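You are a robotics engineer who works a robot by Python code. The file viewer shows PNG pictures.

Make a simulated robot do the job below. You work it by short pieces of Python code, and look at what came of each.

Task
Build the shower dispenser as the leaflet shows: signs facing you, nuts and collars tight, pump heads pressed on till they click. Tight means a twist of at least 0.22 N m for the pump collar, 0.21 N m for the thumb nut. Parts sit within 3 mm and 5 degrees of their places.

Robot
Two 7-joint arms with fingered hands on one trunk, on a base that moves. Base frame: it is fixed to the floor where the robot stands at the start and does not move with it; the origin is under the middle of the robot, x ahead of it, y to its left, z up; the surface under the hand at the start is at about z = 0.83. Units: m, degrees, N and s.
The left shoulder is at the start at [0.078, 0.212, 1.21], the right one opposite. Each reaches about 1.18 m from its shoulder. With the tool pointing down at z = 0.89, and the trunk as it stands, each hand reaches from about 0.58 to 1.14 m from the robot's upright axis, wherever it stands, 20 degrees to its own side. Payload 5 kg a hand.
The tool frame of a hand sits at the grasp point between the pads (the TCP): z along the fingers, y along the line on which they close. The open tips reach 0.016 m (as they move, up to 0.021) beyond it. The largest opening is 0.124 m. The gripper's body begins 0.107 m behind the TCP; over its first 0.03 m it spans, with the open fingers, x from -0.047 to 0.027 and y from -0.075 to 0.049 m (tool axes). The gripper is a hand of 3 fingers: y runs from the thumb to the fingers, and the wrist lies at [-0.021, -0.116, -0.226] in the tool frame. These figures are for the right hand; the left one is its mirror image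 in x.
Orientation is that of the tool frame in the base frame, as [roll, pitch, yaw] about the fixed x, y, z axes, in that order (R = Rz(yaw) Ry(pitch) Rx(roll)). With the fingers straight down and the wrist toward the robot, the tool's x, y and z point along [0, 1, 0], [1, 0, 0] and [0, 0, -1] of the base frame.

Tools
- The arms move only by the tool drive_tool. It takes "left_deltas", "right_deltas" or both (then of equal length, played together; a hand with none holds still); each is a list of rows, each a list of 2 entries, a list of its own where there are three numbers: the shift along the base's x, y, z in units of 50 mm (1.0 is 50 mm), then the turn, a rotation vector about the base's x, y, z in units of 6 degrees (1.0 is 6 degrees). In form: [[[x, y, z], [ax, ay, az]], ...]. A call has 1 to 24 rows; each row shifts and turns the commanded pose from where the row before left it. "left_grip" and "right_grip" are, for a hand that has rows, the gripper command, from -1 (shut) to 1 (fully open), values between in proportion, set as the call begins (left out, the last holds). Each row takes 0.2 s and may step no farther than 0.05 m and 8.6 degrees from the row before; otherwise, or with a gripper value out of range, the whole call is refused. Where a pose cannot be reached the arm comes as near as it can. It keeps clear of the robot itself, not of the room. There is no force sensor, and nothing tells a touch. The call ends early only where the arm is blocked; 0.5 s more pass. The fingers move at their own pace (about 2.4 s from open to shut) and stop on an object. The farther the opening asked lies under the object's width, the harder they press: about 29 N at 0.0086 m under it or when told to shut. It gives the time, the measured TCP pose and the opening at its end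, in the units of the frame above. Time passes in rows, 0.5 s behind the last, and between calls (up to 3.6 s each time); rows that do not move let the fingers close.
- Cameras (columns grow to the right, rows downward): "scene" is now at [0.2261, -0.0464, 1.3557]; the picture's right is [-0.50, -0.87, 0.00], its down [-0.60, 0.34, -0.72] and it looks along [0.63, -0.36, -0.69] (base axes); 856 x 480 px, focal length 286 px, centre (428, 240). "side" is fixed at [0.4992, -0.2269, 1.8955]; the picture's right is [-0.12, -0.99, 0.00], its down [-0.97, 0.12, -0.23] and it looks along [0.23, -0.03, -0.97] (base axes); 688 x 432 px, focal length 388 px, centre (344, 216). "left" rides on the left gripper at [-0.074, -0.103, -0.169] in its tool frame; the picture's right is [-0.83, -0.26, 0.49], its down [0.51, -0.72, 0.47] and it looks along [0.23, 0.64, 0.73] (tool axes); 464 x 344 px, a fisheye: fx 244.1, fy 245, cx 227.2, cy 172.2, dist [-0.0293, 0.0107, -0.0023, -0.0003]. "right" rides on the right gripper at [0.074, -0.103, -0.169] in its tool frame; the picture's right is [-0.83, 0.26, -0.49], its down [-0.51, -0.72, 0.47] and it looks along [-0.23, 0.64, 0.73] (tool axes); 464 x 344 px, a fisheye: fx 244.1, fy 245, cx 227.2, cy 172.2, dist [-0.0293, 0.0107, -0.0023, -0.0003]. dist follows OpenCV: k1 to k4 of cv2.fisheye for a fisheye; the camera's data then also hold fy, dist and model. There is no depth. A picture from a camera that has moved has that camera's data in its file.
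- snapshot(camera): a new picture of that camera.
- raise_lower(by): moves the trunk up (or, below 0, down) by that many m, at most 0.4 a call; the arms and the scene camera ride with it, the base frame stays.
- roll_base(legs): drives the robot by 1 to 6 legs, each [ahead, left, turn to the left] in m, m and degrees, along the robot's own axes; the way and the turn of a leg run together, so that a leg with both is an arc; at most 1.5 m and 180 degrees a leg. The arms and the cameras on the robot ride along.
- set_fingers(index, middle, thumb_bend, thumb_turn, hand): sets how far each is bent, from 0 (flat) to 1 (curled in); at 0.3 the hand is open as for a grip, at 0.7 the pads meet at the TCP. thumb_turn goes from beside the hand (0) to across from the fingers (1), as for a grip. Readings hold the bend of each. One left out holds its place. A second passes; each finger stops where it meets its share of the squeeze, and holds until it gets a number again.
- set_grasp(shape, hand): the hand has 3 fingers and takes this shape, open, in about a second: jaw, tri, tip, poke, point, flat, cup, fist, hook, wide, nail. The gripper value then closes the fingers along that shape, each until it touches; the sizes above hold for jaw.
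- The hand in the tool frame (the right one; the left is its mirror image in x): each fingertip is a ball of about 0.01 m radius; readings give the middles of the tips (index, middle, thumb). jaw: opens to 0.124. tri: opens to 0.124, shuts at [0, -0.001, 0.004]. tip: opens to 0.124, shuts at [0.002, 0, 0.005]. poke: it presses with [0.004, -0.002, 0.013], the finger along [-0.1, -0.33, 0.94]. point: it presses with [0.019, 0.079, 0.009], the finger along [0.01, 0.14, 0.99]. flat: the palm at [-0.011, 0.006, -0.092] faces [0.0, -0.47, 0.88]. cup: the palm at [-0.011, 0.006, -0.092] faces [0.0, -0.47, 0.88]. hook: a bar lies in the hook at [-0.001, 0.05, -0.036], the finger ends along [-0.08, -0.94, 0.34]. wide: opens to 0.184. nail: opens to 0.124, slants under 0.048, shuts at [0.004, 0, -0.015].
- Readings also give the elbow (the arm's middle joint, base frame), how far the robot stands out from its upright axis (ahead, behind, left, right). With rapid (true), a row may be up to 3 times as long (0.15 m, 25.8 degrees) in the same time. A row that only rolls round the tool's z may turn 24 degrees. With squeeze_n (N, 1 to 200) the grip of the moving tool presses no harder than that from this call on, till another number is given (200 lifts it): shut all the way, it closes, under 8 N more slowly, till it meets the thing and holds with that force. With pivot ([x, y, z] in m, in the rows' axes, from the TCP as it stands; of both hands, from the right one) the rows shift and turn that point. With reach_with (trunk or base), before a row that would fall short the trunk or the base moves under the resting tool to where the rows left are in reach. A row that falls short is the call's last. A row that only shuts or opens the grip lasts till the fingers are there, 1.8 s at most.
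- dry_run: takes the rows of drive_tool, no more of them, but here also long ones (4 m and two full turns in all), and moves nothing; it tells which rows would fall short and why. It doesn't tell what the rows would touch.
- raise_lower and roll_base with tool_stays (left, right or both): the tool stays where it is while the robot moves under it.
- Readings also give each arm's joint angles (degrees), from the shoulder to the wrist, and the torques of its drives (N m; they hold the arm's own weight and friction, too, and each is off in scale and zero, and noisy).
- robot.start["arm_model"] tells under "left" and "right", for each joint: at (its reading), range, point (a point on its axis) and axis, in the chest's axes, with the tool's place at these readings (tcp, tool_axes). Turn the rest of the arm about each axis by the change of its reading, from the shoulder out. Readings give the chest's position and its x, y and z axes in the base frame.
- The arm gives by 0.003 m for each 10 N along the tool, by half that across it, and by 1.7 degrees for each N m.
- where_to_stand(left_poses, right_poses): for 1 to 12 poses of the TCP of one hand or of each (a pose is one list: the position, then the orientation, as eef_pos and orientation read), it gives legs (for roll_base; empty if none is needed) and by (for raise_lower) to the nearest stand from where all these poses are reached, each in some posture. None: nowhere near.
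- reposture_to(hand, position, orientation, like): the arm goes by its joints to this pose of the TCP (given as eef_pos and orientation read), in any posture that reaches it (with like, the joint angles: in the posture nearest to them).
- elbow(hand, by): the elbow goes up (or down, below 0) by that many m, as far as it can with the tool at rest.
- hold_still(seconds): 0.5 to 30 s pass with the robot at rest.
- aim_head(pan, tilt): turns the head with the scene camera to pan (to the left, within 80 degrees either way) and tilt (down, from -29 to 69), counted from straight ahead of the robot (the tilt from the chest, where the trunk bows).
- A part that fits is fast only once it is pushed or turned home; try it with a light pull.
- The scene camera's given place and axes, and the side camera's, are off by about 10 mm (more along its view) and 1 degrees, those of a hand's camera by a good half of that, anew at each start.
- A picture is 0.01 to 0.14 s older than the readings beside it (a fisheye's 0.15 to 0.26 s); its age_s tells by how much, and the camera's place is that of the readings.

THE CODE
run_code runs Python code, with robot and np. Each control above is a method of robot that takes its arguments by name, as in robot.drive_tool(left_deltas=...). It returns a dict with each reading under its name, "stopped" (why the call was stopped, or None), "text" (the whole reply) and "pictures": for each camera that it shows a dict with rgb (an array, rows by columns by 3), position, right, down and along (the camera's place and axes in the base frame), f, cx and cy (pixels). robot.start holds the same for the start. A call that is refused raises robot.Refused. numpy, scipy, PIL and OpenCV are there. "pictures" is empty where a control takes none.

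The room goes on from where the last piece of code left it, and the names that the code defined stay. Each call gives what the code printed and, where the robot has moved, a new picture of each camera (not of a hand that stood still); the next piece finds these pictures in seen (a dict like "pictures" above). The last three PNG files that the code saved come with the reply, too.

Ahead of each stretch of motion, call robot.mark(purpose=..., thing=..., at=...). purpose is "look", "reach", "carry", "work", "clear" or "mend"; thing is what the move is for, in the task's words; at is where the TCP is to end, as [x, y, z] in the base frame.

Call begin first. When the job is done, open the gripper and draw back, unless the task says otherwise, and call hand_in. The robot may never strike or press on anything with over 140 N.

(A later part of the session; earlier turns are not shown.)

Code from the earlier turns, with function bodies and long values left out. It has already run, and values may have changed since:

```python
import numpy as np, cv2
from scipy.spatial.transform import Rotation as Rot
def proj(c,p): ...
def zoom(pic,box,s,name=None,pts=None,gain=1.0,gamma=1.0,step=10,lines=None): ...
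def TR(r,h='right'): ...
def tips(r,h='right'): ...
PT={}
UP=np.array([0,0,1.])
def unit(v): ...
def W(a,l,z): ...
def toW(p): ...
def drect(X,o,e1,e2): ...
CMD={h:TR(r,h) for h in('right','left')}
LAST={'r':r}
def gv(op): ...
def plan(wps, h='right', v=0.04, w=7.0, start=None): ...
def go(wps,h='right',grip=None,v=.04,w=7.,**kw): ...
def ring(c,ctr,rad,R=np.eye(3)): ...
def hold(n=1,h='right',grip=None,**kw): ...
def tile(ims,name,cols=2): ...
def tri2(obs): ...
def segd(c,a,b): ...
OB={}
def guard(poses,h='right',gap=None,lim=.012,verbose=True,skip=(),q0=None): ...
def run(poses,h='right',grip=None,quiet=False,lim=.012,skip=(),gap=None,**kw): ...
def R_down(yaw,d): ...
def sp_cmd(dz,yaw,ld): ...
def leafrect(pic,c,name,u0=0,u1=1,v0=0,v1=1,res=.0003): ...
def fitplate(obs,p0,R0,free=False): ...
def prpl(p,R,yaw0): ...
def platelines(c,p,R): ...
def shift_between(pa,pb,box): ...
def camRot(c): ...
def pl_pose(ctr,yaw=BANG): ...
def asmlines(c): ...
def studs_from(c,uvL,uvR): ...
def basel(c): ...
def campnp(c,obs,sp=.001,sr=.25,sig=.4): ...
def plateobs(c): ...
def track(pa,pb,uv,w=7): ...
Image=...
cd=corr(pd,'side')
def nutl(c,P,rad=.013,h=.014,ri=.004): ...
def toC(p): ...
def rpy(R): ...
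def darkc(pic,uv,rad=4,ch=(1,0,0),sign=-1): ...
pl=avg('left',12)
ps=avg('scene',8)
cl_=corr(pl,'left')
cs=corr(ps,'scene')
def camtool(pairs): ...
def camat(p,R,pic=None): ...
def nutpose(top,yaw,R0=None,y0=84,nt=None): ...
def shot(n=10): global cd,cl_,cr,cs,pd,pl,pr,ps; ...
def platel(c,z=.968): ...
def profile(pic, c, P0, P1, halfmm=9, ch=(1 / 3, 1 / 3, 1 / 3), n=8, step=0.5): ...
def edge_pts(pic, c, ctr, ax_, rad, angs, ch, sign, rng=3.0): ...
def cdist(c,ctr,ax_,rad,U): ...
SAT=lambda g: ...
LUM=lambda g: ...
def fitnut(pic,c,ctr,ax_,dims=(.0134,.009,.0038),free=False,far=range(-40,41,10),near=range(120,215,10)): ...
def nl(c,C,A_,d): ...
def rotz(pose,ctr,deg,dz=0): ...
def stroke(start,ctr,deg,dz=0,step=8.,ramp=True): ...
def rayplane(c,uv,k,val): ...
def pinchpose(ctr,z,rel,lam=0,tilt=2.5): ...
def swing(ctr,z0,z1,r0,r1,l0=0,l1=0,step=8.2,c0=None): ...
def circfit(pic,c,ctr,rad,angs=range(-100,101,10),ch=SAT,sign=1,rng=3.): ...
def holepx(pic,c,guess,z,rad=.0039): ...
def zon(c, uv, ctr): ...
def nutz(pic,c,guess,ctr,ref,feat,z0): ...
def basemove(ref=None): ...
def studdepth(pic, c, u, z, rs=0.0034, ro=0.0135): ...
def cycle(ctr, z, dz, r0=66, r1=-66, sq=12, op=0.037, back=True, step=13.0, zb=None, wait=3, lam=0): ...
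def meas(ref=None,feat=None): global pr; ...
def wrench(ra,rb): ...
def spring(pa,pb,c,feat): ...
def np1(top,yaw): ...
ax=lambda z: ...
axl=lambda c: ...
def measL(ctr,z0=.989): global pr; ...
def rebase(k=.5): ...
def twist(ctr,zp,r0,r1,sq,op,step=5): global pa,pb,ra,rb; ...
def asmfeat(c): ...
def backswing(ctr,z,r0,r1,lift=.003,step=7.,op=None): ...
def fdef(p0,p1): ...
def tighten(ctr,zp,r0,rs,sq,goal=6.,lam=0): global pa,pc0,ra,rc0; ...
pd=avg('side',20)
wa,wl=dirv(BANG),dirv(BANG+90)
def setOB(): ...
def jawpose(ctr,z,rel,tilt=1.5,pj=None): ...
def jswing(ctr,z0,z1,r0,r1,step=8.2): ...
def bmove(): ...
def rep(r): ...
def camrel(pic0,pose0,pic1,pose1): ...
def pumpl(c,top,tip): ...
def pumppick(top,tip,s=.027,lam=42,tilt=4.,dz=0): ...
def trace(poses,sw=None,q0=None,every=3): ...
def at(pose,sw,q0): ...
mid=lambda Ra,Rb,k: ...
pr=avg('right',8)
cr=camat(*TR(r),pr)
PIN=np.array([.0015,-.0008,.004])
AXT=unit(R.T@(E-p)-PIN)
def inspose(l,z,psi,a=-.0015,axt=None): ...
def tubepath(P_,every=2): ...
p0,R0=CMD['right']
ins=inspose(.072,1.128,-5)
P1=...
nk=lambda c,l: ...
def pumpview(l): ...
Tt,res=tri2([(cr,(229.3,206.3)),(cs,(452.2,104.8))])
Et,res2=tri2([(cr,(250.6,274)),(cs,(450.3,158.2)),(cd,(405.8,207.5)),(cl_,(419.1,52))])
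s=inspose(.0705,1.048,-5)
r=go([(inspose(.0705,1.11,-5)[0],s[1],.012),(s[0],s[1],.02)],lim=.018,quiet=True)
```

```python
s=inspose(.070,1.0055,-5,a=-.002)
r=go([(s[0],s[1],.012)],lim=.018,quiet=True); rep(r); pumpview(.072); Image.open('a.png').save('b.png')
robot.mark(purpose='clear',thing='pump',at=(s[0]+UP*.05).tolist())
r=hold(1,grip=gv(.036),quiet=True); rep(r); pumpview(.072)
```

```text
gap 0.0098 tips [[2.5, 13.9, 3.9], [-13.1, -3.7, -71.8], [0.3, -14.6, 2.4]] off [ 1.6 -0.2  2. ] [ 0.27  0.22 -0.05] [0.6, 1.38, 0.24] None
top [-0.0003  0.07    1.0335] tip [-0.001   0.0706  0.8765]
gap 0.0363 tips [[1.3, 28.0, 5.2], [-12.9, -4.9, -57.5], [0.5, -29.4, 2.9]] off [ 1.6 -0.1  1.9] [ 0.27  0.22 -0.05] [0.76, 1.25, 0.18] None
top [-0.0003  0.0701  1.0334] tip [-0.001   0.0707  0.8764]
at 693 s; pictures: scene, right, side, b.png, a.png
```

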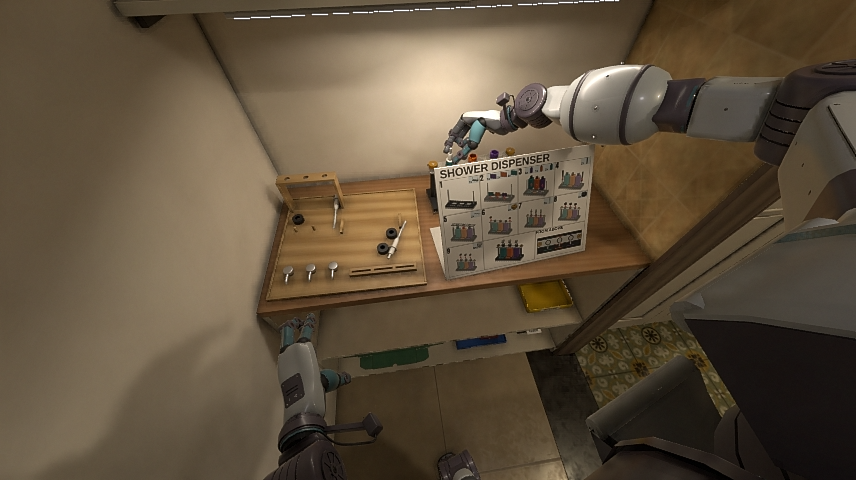

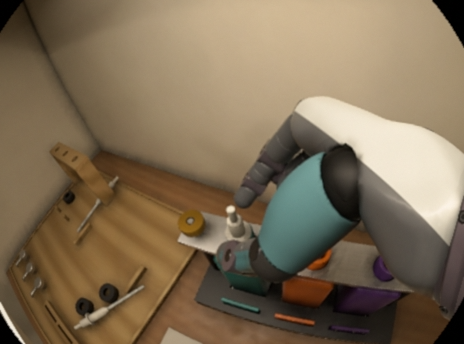

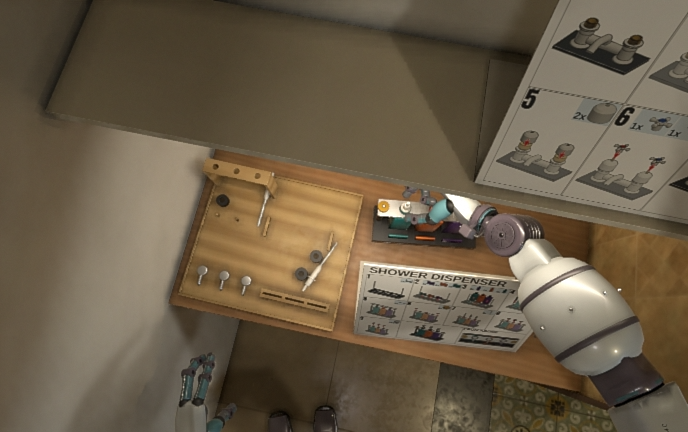

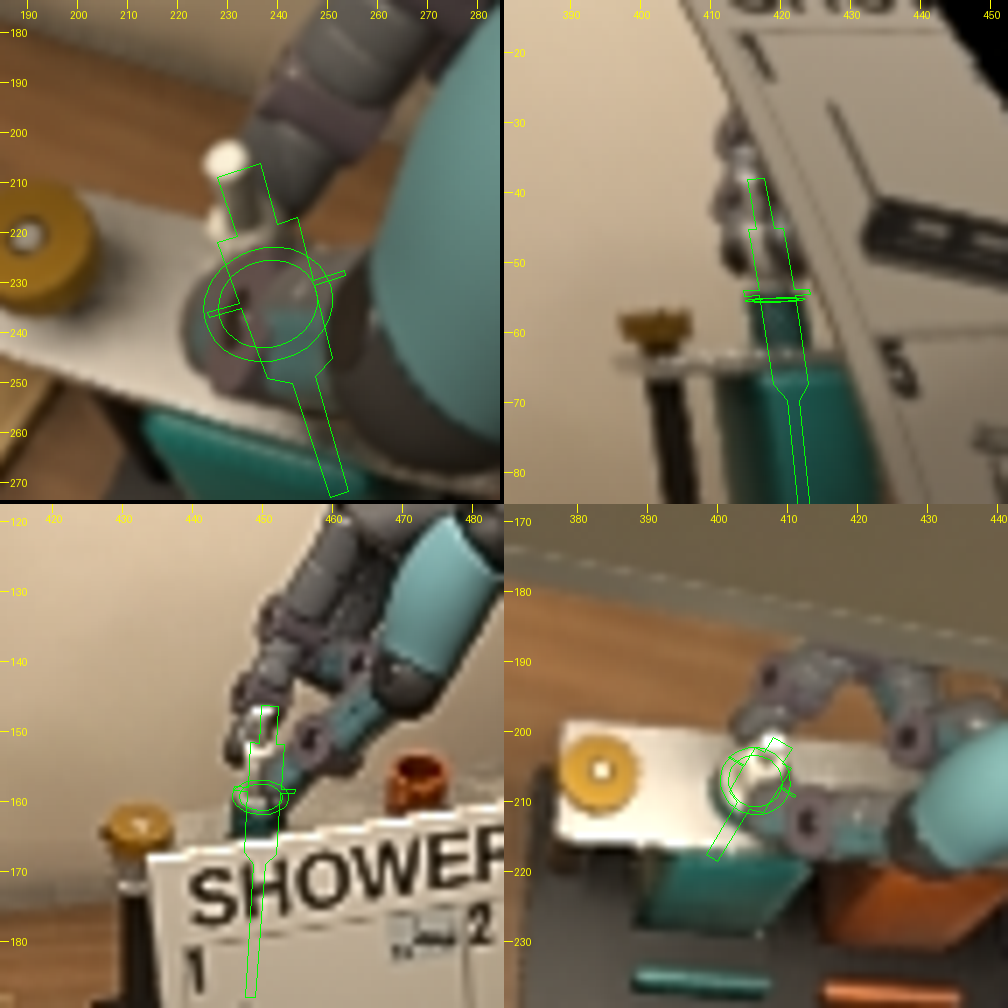

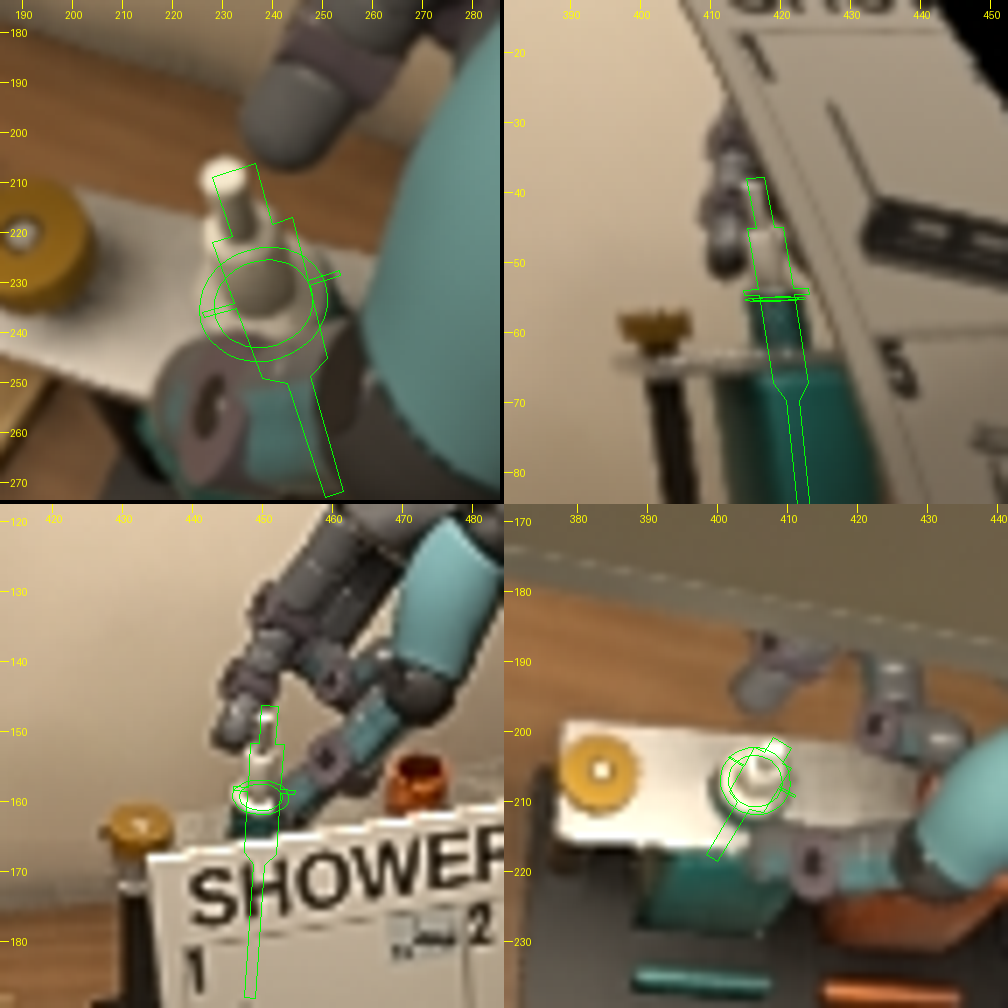

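```python
T2,E2=PT['pump2 top'],PT['pump2 tip']; print(np.linalg.norm(E2-T2))
zoom(pd,(285,235,345,300),14,'a.png',lines=pumpl(cd,T2,E2)+[ring(cd,PT['colC'],.0165),ring(cd,PT['colB'],.0165)])
ax2=unit(E2-T2); print(np.degrees(np.arcsin(ax2[2])))
for lam in (32,38,44):
    pk=pumppick(T2,E2,s=.008,lam=lam)
    for sw in (90,105): print('pick',lam,sw,at(pk,sw,[88,32,-118,98,6,-58,56.]))
    axt=pk[1].T@ax2
    for psi in (-12,-5):
      for z in (1.146,1.024):
        print('   ins',psi,z,[at(inspose(l,z,psi,axt=axt),97,[96,69,-98,81,130,-44,9]) for l in (0,)])
```

```text
0.15584160548955014
-3.6764410221736847
pick 32 90 [ 66  52 -96 121   2 -58  41] e0 {}
pick 32 105 [  84   48 -119  121    0  -57   57] e0 {}
   ins -12 1.146 ["[ 86  80 -89  88 142 -30   4] e0 {'shelf': 0.039}"]
   ins -12 1.024 ["[ 58  75 -67  82 147 -28 -10] e0 {'leaf': 0.01}"]
   ins -5 1.146 ["[ 88  78 -90  82 148 -39  -6] e0 {'shelf': 0.036}"]
   ins -5 1.024 ["[ 63  72 -72  76 151 -37 -17] e0 {'leaf': 0.022}"]
pick 38 90 [ 66  50 -99 121  -5 -63  42] e0 {}
pick 38 105 [  83   46 -120  121   -5  -64   57] e0 {}
   ins -12 1.146 ["[ 94  80 -96  90 130 -30  12] e0 {'shelf': 0.03}"]
   ins -12 1.024 ["[ 62  76 -71  84 134 -27   0] e0 {'leaf': 0.025}"]
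   ins -5 1.146 ["[ 94  78 -95  84 139 -38   0] e0 {'shelf': 0.027}"]
   ins -5 1.024 ["[ 66  73 -74  79 142 -35 -11] e0 {'leaf': 0.04}"]
pick 44 90 [  65   48 -101  121  -11  -68   42] e0 {'top': 0.047}
pick 44 105 [  82   44 -122  121   -9  -70   56] e0 {'top': 0.047}
   ins -12 1.146 ["[ 101   80 -102   91  119  -32   20] e0 {'shelf': 0.017}"]
   ins -12 1.024 ["[ 67  76 -74  87 120 -26  11] e0 {'leaf': 0.043}"]
   ins -5 1.146 ["[ 100   78 -100   86  130  -37    6] e0 {'shelf': 0.012}"]
   ins -5 1.024 ['[ 70  74 -77  82 131 -33  -3] e0 {}']
at 693 s; pictures: a.png
```

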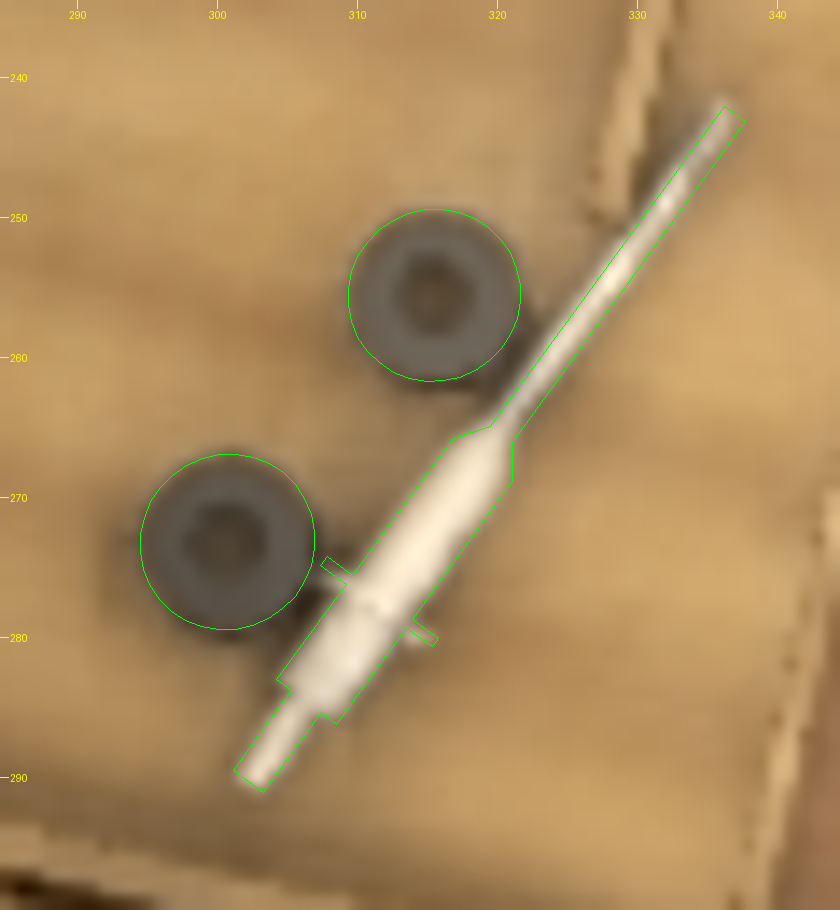

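```python
PT['pump2 top']=T2=np.array([.5717,-.1337,.8555]); PT['pump2 tip']=E2=np.array([.6878,-.2378,.8418]); ax2=unit(E2-T2)
OB['pumpT']=(W(-.0015,.072,.99),W(-.0015,.072,1.032),.007)
pk=pumppick(T2,E2,s=.0072,lam=39,tilt=5); p0,R0=CMD['right']
r=go([(p0+UP*.05,R0,.018)],quiet=True,lim=.01)
robot.mark(purpose='reach',thing='pump',at=pk[0].tolist())
p0,R0=CMD['right']; hov=(pk[0]+UP*.03,pk[1])
P1=plan([(W(-.02,.16,1.07),mid(R0,pk[1],.25),.04,7.5),(np.array([.64,-.19,1.0]),mid(R0,pk[1],.8),.04,7.5),(hov[0]+UP*.03,hov[1],.035,7.5),(hov[0],hov[1],.02)])
trace(P1,every=2); guard(P1)
```

```text
0 [ 0.729 -0.406  1.059] [ 92  72 -99  90 118 -28  15] e0 sw100 {}
2 [ 0.729 -0.351  1.066] [  99   70 -105   97   96  -26   28] e0 sw101 {}
4 [ 0.716 -0.302  1.06 ] [ 102   67 -109  104   71  -28   42] e0 sw101 {}
6 [ 0.691 -0.266  1.041] [ 100   66 -109  112   50  -33   51] e0 sw101 {'leaf': 0.027}
8 [ 0.667 -0.229  1.021] [  98   63 -109  118   33  -41   54] e0 sw101 {'leaf': 0.027}
10 [ 0.641 -0.193  0.999] [  95   59 -110  123   20  -50   54] e0 sw101 {}
12 [ 0.606 -0.162  0.957] [  90   54 -113  126    8  -59   53] e0 sw102 {}
14 [ 0.577 -0.138  0.912] [  85   49 -116  126   -2  -66   53] e0 sw102 {}
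16 [ 0.576 -0.137  0.889] [  83   48 -117  124   -4  -66   54] e0 sw102 {}
guard n 17 q [83, 48, -117, 124, -4, -66, 54] err 0.0 {'leaf': (0.021, 7)}
at 695 s; pictures: scene, right, side
```

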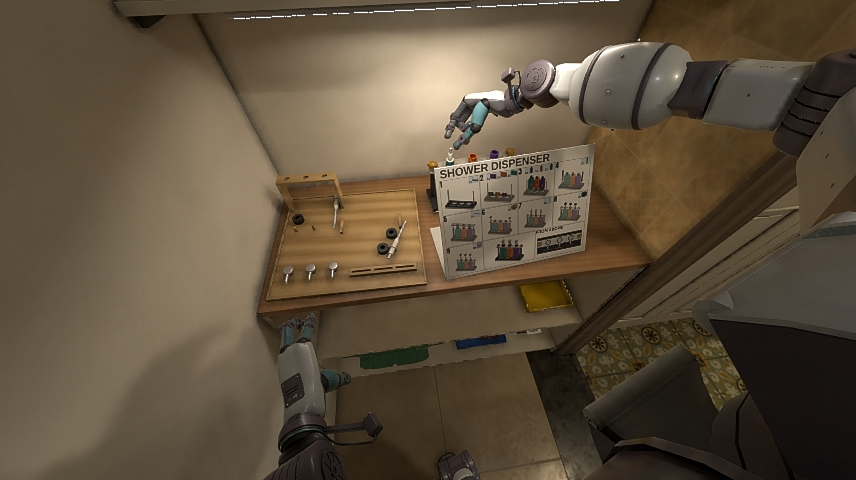

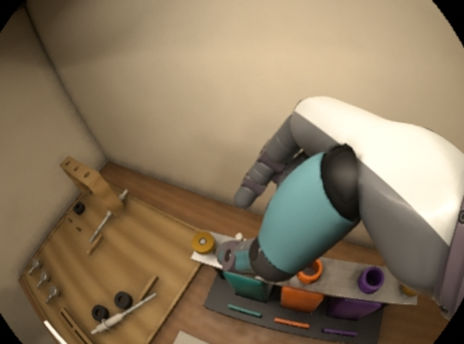

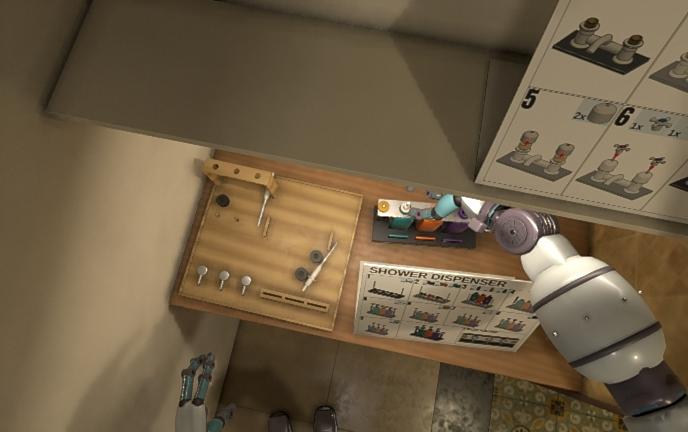

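```python
print(tips(LAST['r'],'left').round(3), (pk[0]+pk[1]@[.074,-.112,-.18]).round(3))
P1=plan([(W(-.012,.17,1.072),mid(R0,pk[1],.3),.04,7.5),(np.array([.66,-.18,1.01]),mid(R0,pk[1],.8),.04,7.5),(hov[0]+UP*.03,hov[1],.035,7.5),(hov[0],hov[1],.02)])
r=run(P1,grip=gv(.018),lim=.022); shot(8)
zoom(pr,(150,160,320,310),6,'a.png',step=20,lines=pumpl(cr,T2,E2)+[ring(cr,PT['colC'],.0165),ring(cr,PT['colB'],.0165)],pts=[proj(cr,t) for t in tips(r)[[0,2]]],gamma=.75); print(r['right_fingertips'])
```

```text
[[0.443 0.079 0.947]
 [0.441 0.102 0.939]
 [0.318 0.058 0.879]] [ 0.369 -0.112  0.942]
guard n 17 q [83, 48, -117, 124, -4, -66, 54] err 0.0 {'leaf': (0.037, 7)}
stopped: None | t 698.5 | pos [0.5767, -0.1363, 0.89] [173.8, 38.7, 134.0] gap 0.0175 bend [0.63, 0.93, 0.65, 1.0]
  q [82.7, 47.8, -116.2, 124.2, -3.8, -65.6, 53.1] elbow [0.337, -0.5461, 1.2617] chest [-0.008, 0.0006, 1.3756] pitch 8.8
  clear {'leaf': 0.099, 'top': 0.081} sw 102
  off cmd mm [1.  0.4 1.1] deg [-0.03  0.21 -0.22]
[[0.0023, 0.0189, 0.0047], [-0.013, -0.0037, -0.0564], [0.0002, -0.0196, 0.0044]]
at 698 s; pictures: scene, right, side, a.png
```

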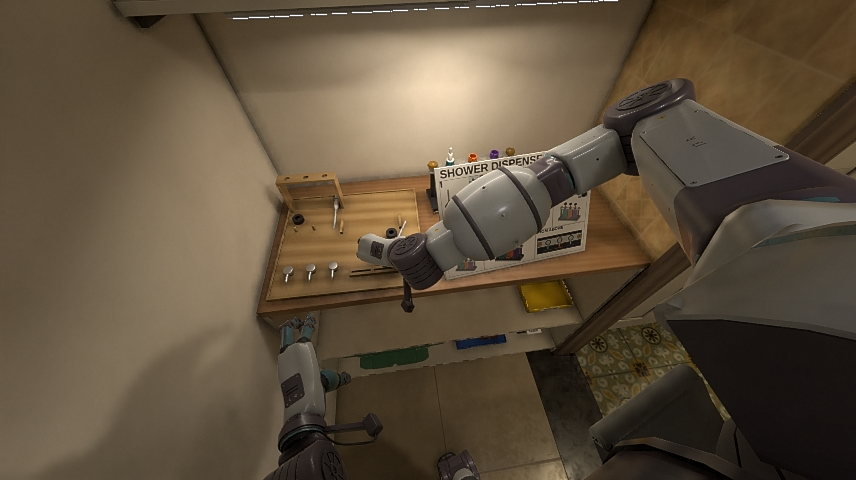

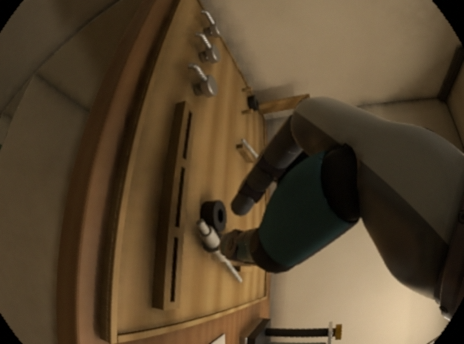

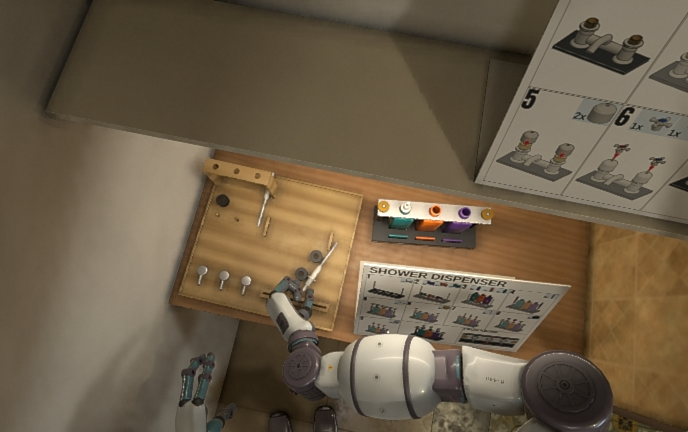

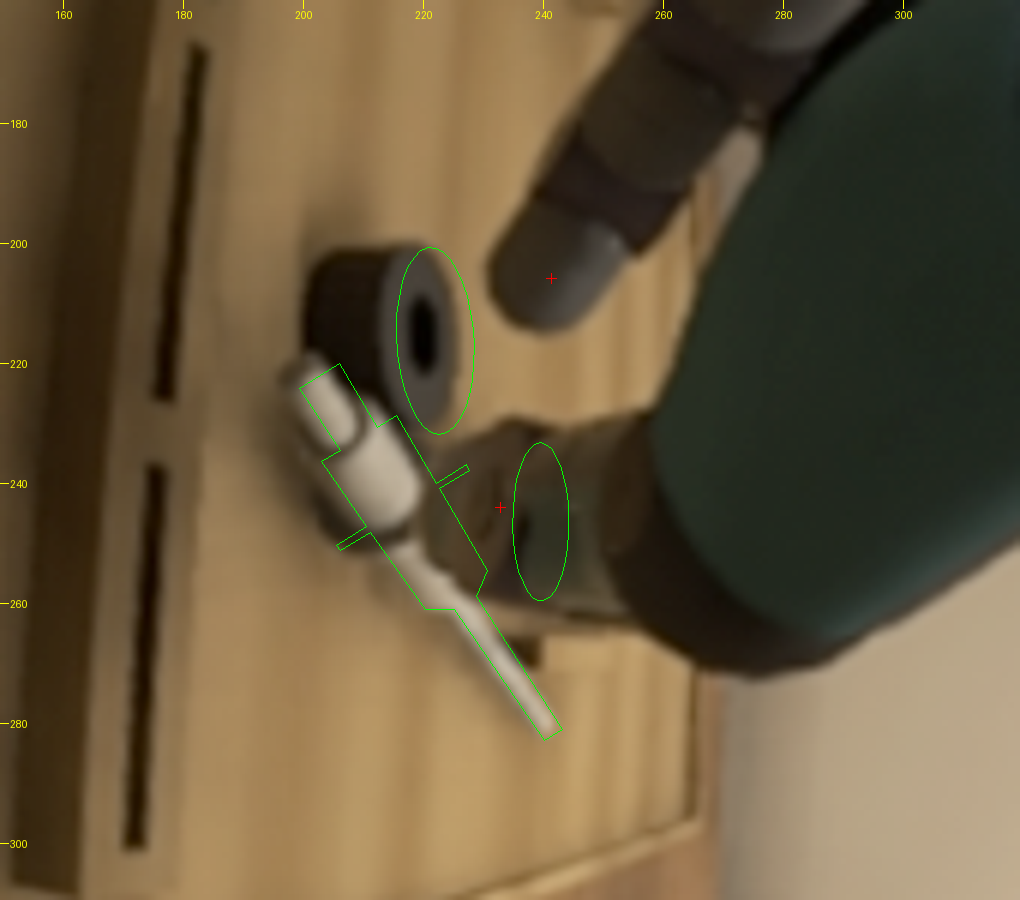

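```python
pk=(pk[0]-UP*.002,pk[1])
r=go([(pk[0],pk[1],.009)],quiet=True); rep(r); print(tips(r).round(4),(T2+ax2*.0072).round(4))
shot(8)
a=zoom(pr,(190,170,290,290),7,lines=pumpl(cr,T2,E2),pts=[proj(cr,t) for t in tips(r)[[0,2]]],gamma=.65); b=zoom(pl,(325,110,405,170),9,gamma=.8); tile([a,b],'a.png')
```

```text
gap 0.0175 tips [[2.3, 18.9, 4.7], [-13.0, -3.7, -56.4], [0.2, -19.6, 4.4]] off [0.8 0.4 1. ] [-0.01  0.34 -0.18] [-0.9, 0.19, 0.42] None
[[ 0.5903 -0.1228  0.8544]
 [ 0.5524 -0.1254  0.9095]
 [ 0.5655 -0.1523  0.8527]] [ 0.577  -0.1385  0.8549]
at 700 s; pictures: scene, right, side, a.png
```

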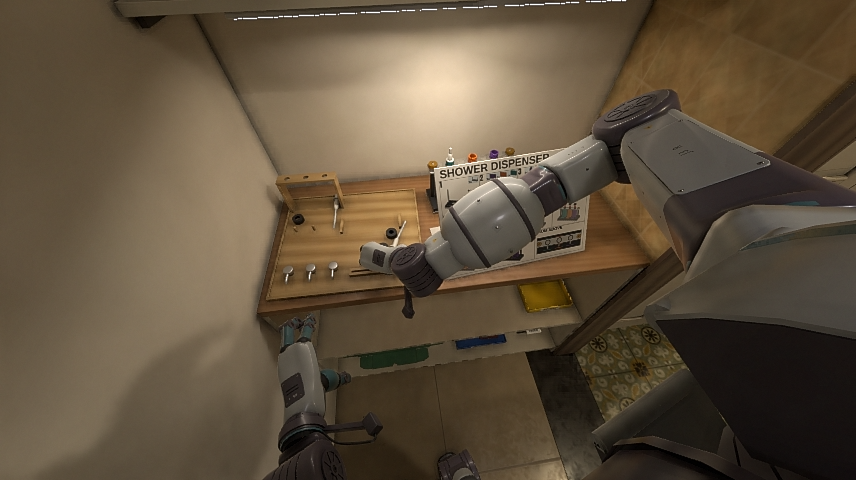

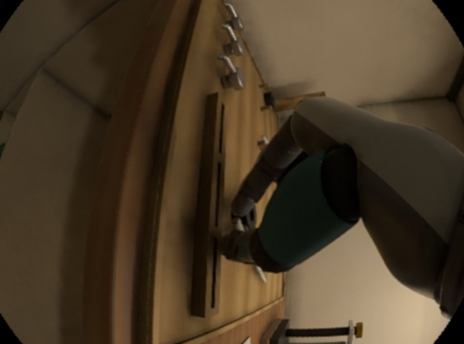

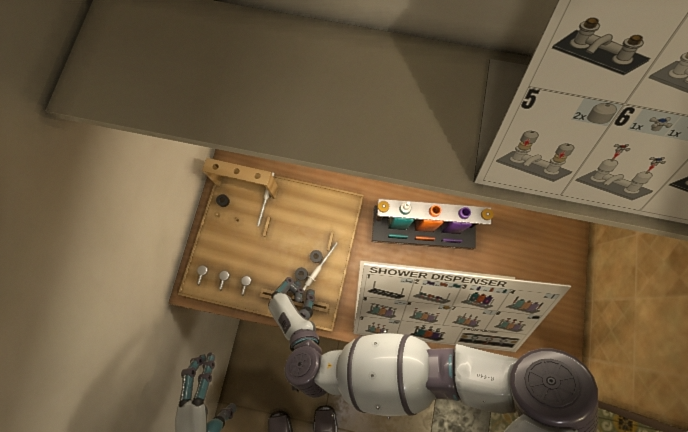

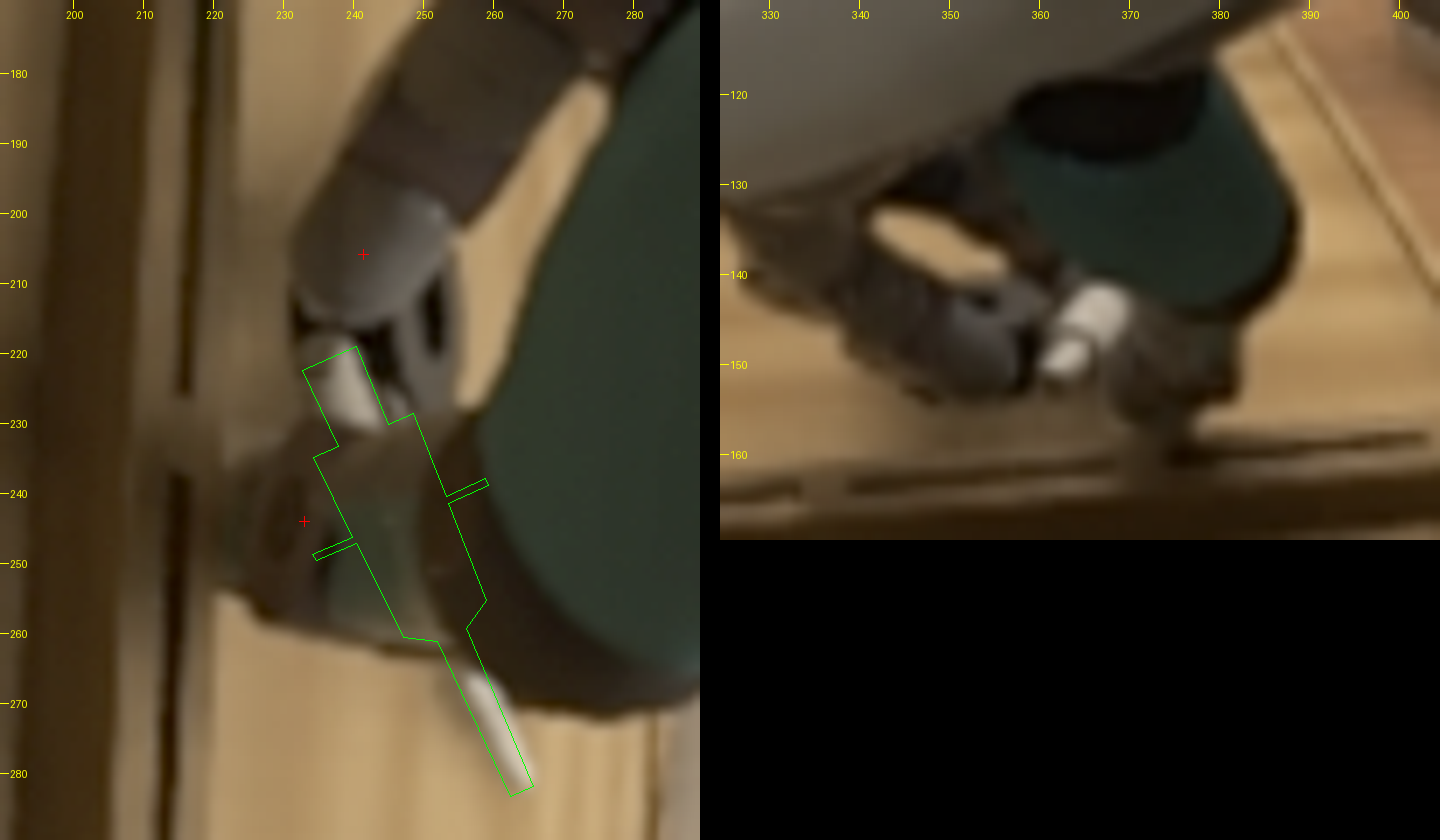

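```python
r=run([pk]*3,grip=-1,squeeze_n=8,quiet=True); rep(r); print(tips(r).round(4))
robot.mark(purpose='carry',thing='pump',at=inspose(0,1.024,-5,axt=pk[1].T@ax2)[0].tolist())
r=go([(pk[0]+UP*.05,pk[1],.015)],quiet=True); rep(r)
shot(8)
Tn,En=T2+UP*.05,E2+UP*.05
a=zoom(pr,(200,190,300,300),6,lines=pumpl(cr,Tn,En),gamma=.7); b=zoom(pl,(325,80,405,170),7,lines=pumpl(cl_,Tn,En),gain=1.3); c=zoom(pd,(280,220,360,300),8,lines=pumpl(cd,Tn,En)); d=zoom(ps,(370,195,430,265),9,lines=pumpl(cs,Tn,En)); tile([a,b,c,d],'a.png')
```

```text
gap 0.0049 tips [[3.0, 11.7, 5.8], [-13.1, -5.2, -67.9], [-0.1, -11.1, 3.9]] off [0.7 0.2 1. ] [ 0.09  0.22 -0.36] [-0.99, 0.18, 0.44] None
[[ 0.5856 -0.1283  0.8525]
 [ 0.5455 -0.1225  0.9184]
 [ 0.571  -0.1462  0.854 ]]
gap 0.0049 tips [[2.9, 10.2, 4.6], [-12.2, -4.4, -71.1], [-0.1, -11.1, 3.9]] off [0.5 0.3 1.2] [ 0.17  0.29 -0.16] [-0.92, 0.25, 0.48] None
at 704 s; pictures: scene, right, side, a.png
```

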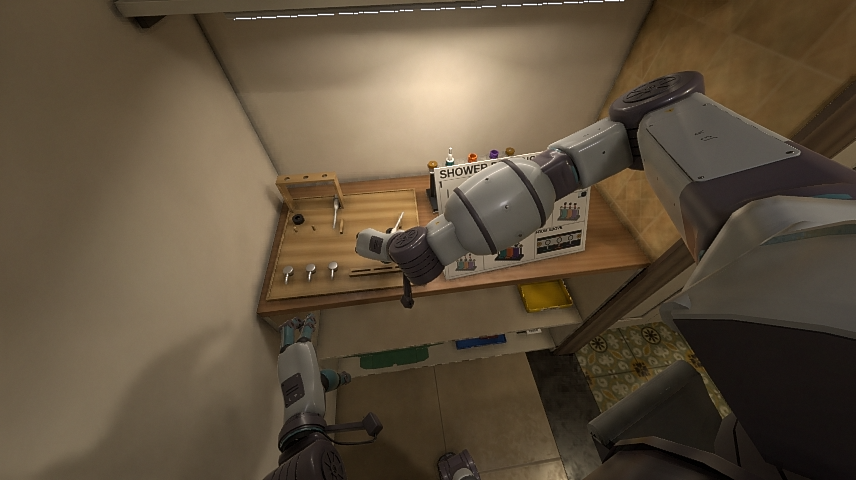

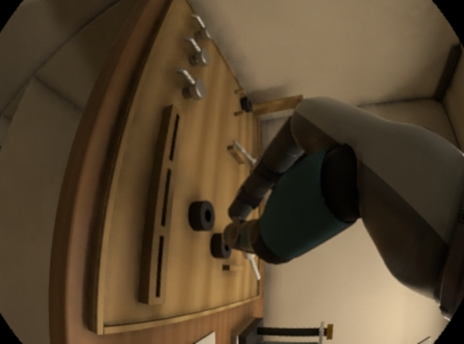

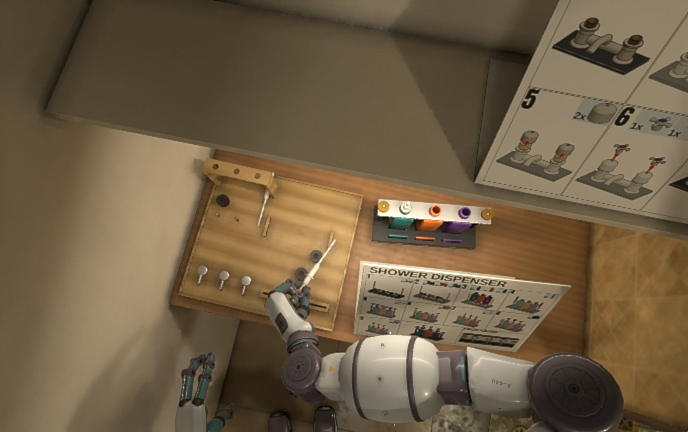

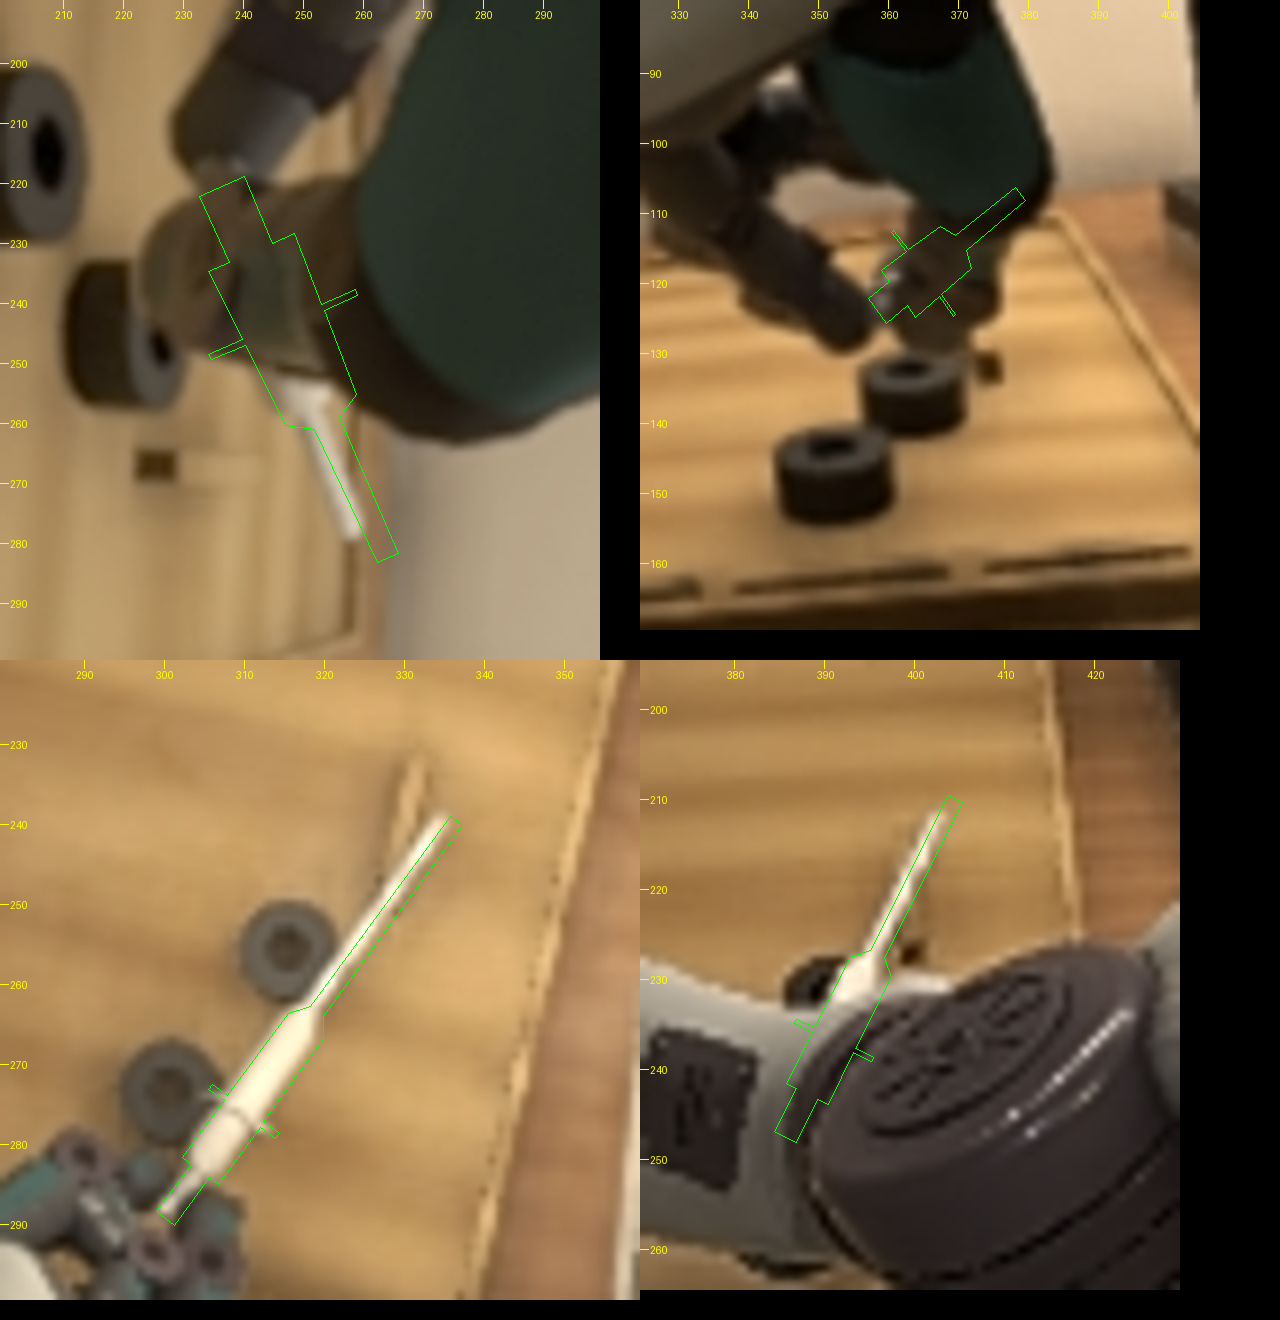

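```python
E,res=tri2([(cr,(258.2,278.3)),(cs,(402.6,211.6)),(cd,(335.2,239.5))]); print(E,res,En)
p,R=TR(LAST['r']); pin=tips(LAST['r'])[[0,2]].mean(0); print(pin,np.linalg.norm(E-pin))
PIN=np.array([.0015,-.0004,.0042]); AXT=unit(R.T@(E-p)-PIN); print(AXT,R.T@ax2); LT=.149
def tubepath(P_,every=2):
    for i,(p,R) in enumerate(P_):
        if i%every==0 or i==len(P_)-1:
            pts=np.array([p+R@(PIN+AXT*s) for s in np.linspace(0,LT,20)]); e=pts[-1]
            d={k:round(float((segd(pts,a_,b_)-r_).min()),3) for k,(a_,b_,r_) in OB.items()}; d['leaf']=round(float(drect(pts,PT['leaf TL'],PT['leaf TR']-PT['leaf TL'],PT['leaf BL']-PT['leaf TL']).min()),3)
            print(i,'tcp',toW(p).round(3),'tube',toW(e).round(3),{k:v for k,v in d.items() if v<.04})
def pumpview(l):
    shot(10); p,R=TR(LAST['r']); Tn=p+R@(PIN-AXT*(.157-LT)); En=p+R@(PIN+AXT*LT); print('top',toW(Tn).round(4),'tip',toW(En).round(4))
    out=[]
    for pic,c,w,s,ln in ((pr,cr,42,6,0),(pr,cr,42,6,1),(ps,cs,25,10,1),(pd,cd,25,10,1)):
        u=proj(c,W(0,l,1.005)); out.append(zoom(pic,(u[0]-w,u[1]-w,u[0]+w,u[1]+w),s,lines=pumpl(c,Tn,En)+nk(c,l) if ln else None))
    tile(out,'a.png')
ins=inspose(0,1.146,-7); p0,R0=CMD['right']
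P1=plan([(np.array([.61,-.15,.99]),mid(R0,ins[1],.2),.035,7.5),(W(-.055,.24,1.11),mid(R0,ins[1],.7),.04,7.5),(W(-.04,.13,1.15),ins[1],.04,7.5),(W(-.038,.04,1.152),ins[1],.04),(ins[0],ins[1],.02)])
tubepath(P1,1); guard(P1)
```

```text
[ 0.6914 -0.2335  0.8828] [array([0.1, 0.3]), array([0.3, 0.2]), array([-0.5, -0.2])] [ 0.6878 -0.2378  0.8918]
[ 0.5773 -0.1375  0.9039] 0.150586999333558
[-0.6836  0.0222  0.7296] [-0.7231 -0.0043  0.6907]
0 tcp [-0.202  0.309  0.918] tube [-0.073  0.236  0.888] {}
1 tcp [-0.19   0.306  0.945] tube [-0.066  0.231  0.902] {}
2 tcp [-0.176  0.304  0.975] tube [-0.06   0.226  0.918] {}
3 tcp [-0.161  0.298  1.   ] tube [-0.053  0.219  0.928] {}
4 tcp [-0.143  0.288  1.018] tube [-0.045  0.211  0.933] {}
5 tcp [-0.125  0.279  1.037] tube [-0.038  0.205  0.938] {}
6 tcp [-0.108  0.269  1.055] tube [-0.031  0.2    0.945] {}
7 tcp [-0.09   0.259  1.073] tube [-0.025  0.197  0.952] {}
8 tcp [-0.073  0.25   1.092] tube [-0.019  0.195  0.961] {}
9 tcp [-0.058  0.236  1.108] tube [-0.016  0.191  0.97 ] {}
10 tcp [-0.051  0.212  1.12 ] tube [-0.021  0.178  0.976] {}
11 tcp [-0.047  0.184  1.13 ] tube [-0.028  0.162  0.982] {}
12 tcp [-0.043  0.156  1.141] tube [-0.035  0.147  0.99 ] {'studL': 0.038}
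13 tcp [-0.04   0.125  1.148] tube [-0.039  0.126  0.997] {'studL': 0.037}
14 tcp [-0.039  0.088  1.151] tube [-0.04   0.092  1.   ] {'tealN': 0.036, 'pumpT': 0.036}
15 tcp [-0.037  0.052  1.152] tube [-0.038  0.056  1.001] {'tealN': 0.033, 'pumpT': 0.033}
16 tcp [-0.028  0.029  1.151] tube [-0.029  0.033  1.   ] {'orangeN': 0.035}
17 tcp [-0.016  0.014  1.15 ] tube [-0.017  0.018  0.999] {'orangeN': 0.018}
18 tcp [-0.005  0.001  1.148] tube [-0.006  0.005  0.997] {'orange': 0.034, 'orangeN': 0.006}
19 tcp [-0.001 -0.004  1.148] tube [-0.002 -0.     0.997] {'orange': 0.033, 'orangeN': 0.004}
guard n 20 q [96, 78, -95, 87, 127, -38, 11] err 0.0 {'shelf': (0.011, 19)}
at 704 s; pictures: none, as the robot has not moved
```

```python
def ipose(l,z,psi,t,a=-.0015):
    p,R=inspose(l,z,psi,a); Q=Rot.from_rotvec(wa*np.radians(t)).as_matrix(); o=W(a,l,.990); return o+Q@(p-o),Q@R
ins=ipose(0,1.147,-7,7); print(toW(ins[0]))
P1=plan([(np.array([.61,-.15,.99]),mid(R0,ins[1],.2),.035,7.5),(W(-.055,.24,1.11),mid(R0,ins[1],.67),.04,7.5),(W(-.04,.12,1.15),ins[1],.04,7.5),(W(-.038,.02,1.152),ins[1],.04),(ins[0],ins[1],.02)])
tubepath(P1,2)
r=run(P1,lim=.02); pumpview(0)
```

```text
[-0.0007 -0.0233  1.1474]
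0 tcp [-0.202  0.309  0.917] tube [-0.073  0.236  0.888] {}
2 tcp [-0.177  0.304  0.973] tube [-0.061  0.228  0.915] {}
4 tcp [-0.145  0.289  1.017] tube [-0.045  0.216  0.93 ] {}
6 tcp [-0.109  0.27   1.054] tube [-0.03   0.206  0.942] {}
8 tcp [-0.074  0.25   1.09 ] tube [-0.016  0.203  0.959] {}
10 tcp [-0.052  0.215  1.118] tube [-0.016  0.19   0.974] {}
12 tcp [-0.045  0.163  1.136] tube [-0.031  0.163  0.985] {}
14 tcp [-0.04   0.105  1.15 ] tube [-0.04   0.126  1.   ] {'studL': 0.038}
16 tcp [-0.037  0.032  1.152] tube [-0.038  0.054  1.002] {'tealN': 0.034, 'pumpT': 0.033}
18 tcp [-0.016 -0.006  1.149] tube [-0.017  0.017  1.   ] {'orangeN': 0.018}
20 tcp [-0.001 -0.023  1.147] tube [-0.001 -0.001  0.998] {'orange': 0.034, 'orangeN': 0.005}
guard n 21 q [92, 79, -94, 83, 141, -38, 0] err 0.0 {'shelf': (0.027, 20)}
stopped: None | t 708.2 | pos [0.7115, -0.5041, 1.1475] [-178.8, -50.3, 82.3] gap 0.0049 bend [0.68, 1.0, 0.69, 1.0]
  q [89.9, 78.5, -90.8, 82.8, 140.3, -38.8, 0.5] elbow [0.1407, -0.6706, 1.3526] chest [-0.0096, 0.0008, 1.3757] pitch 8.7
  clear {'shelf': 0.026, 'back': 0.053, 'right': 0.055} sw 96
  off cmd mm [ 0.8 -0.3  0.1] deg [0.2  0.04 0.1 ]
top [-0.0006 -0.0203  1.1539] tip [-0.0009 -0.0006  0.9981]
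at 708 s; pictures: scene, right, side, a.png
```

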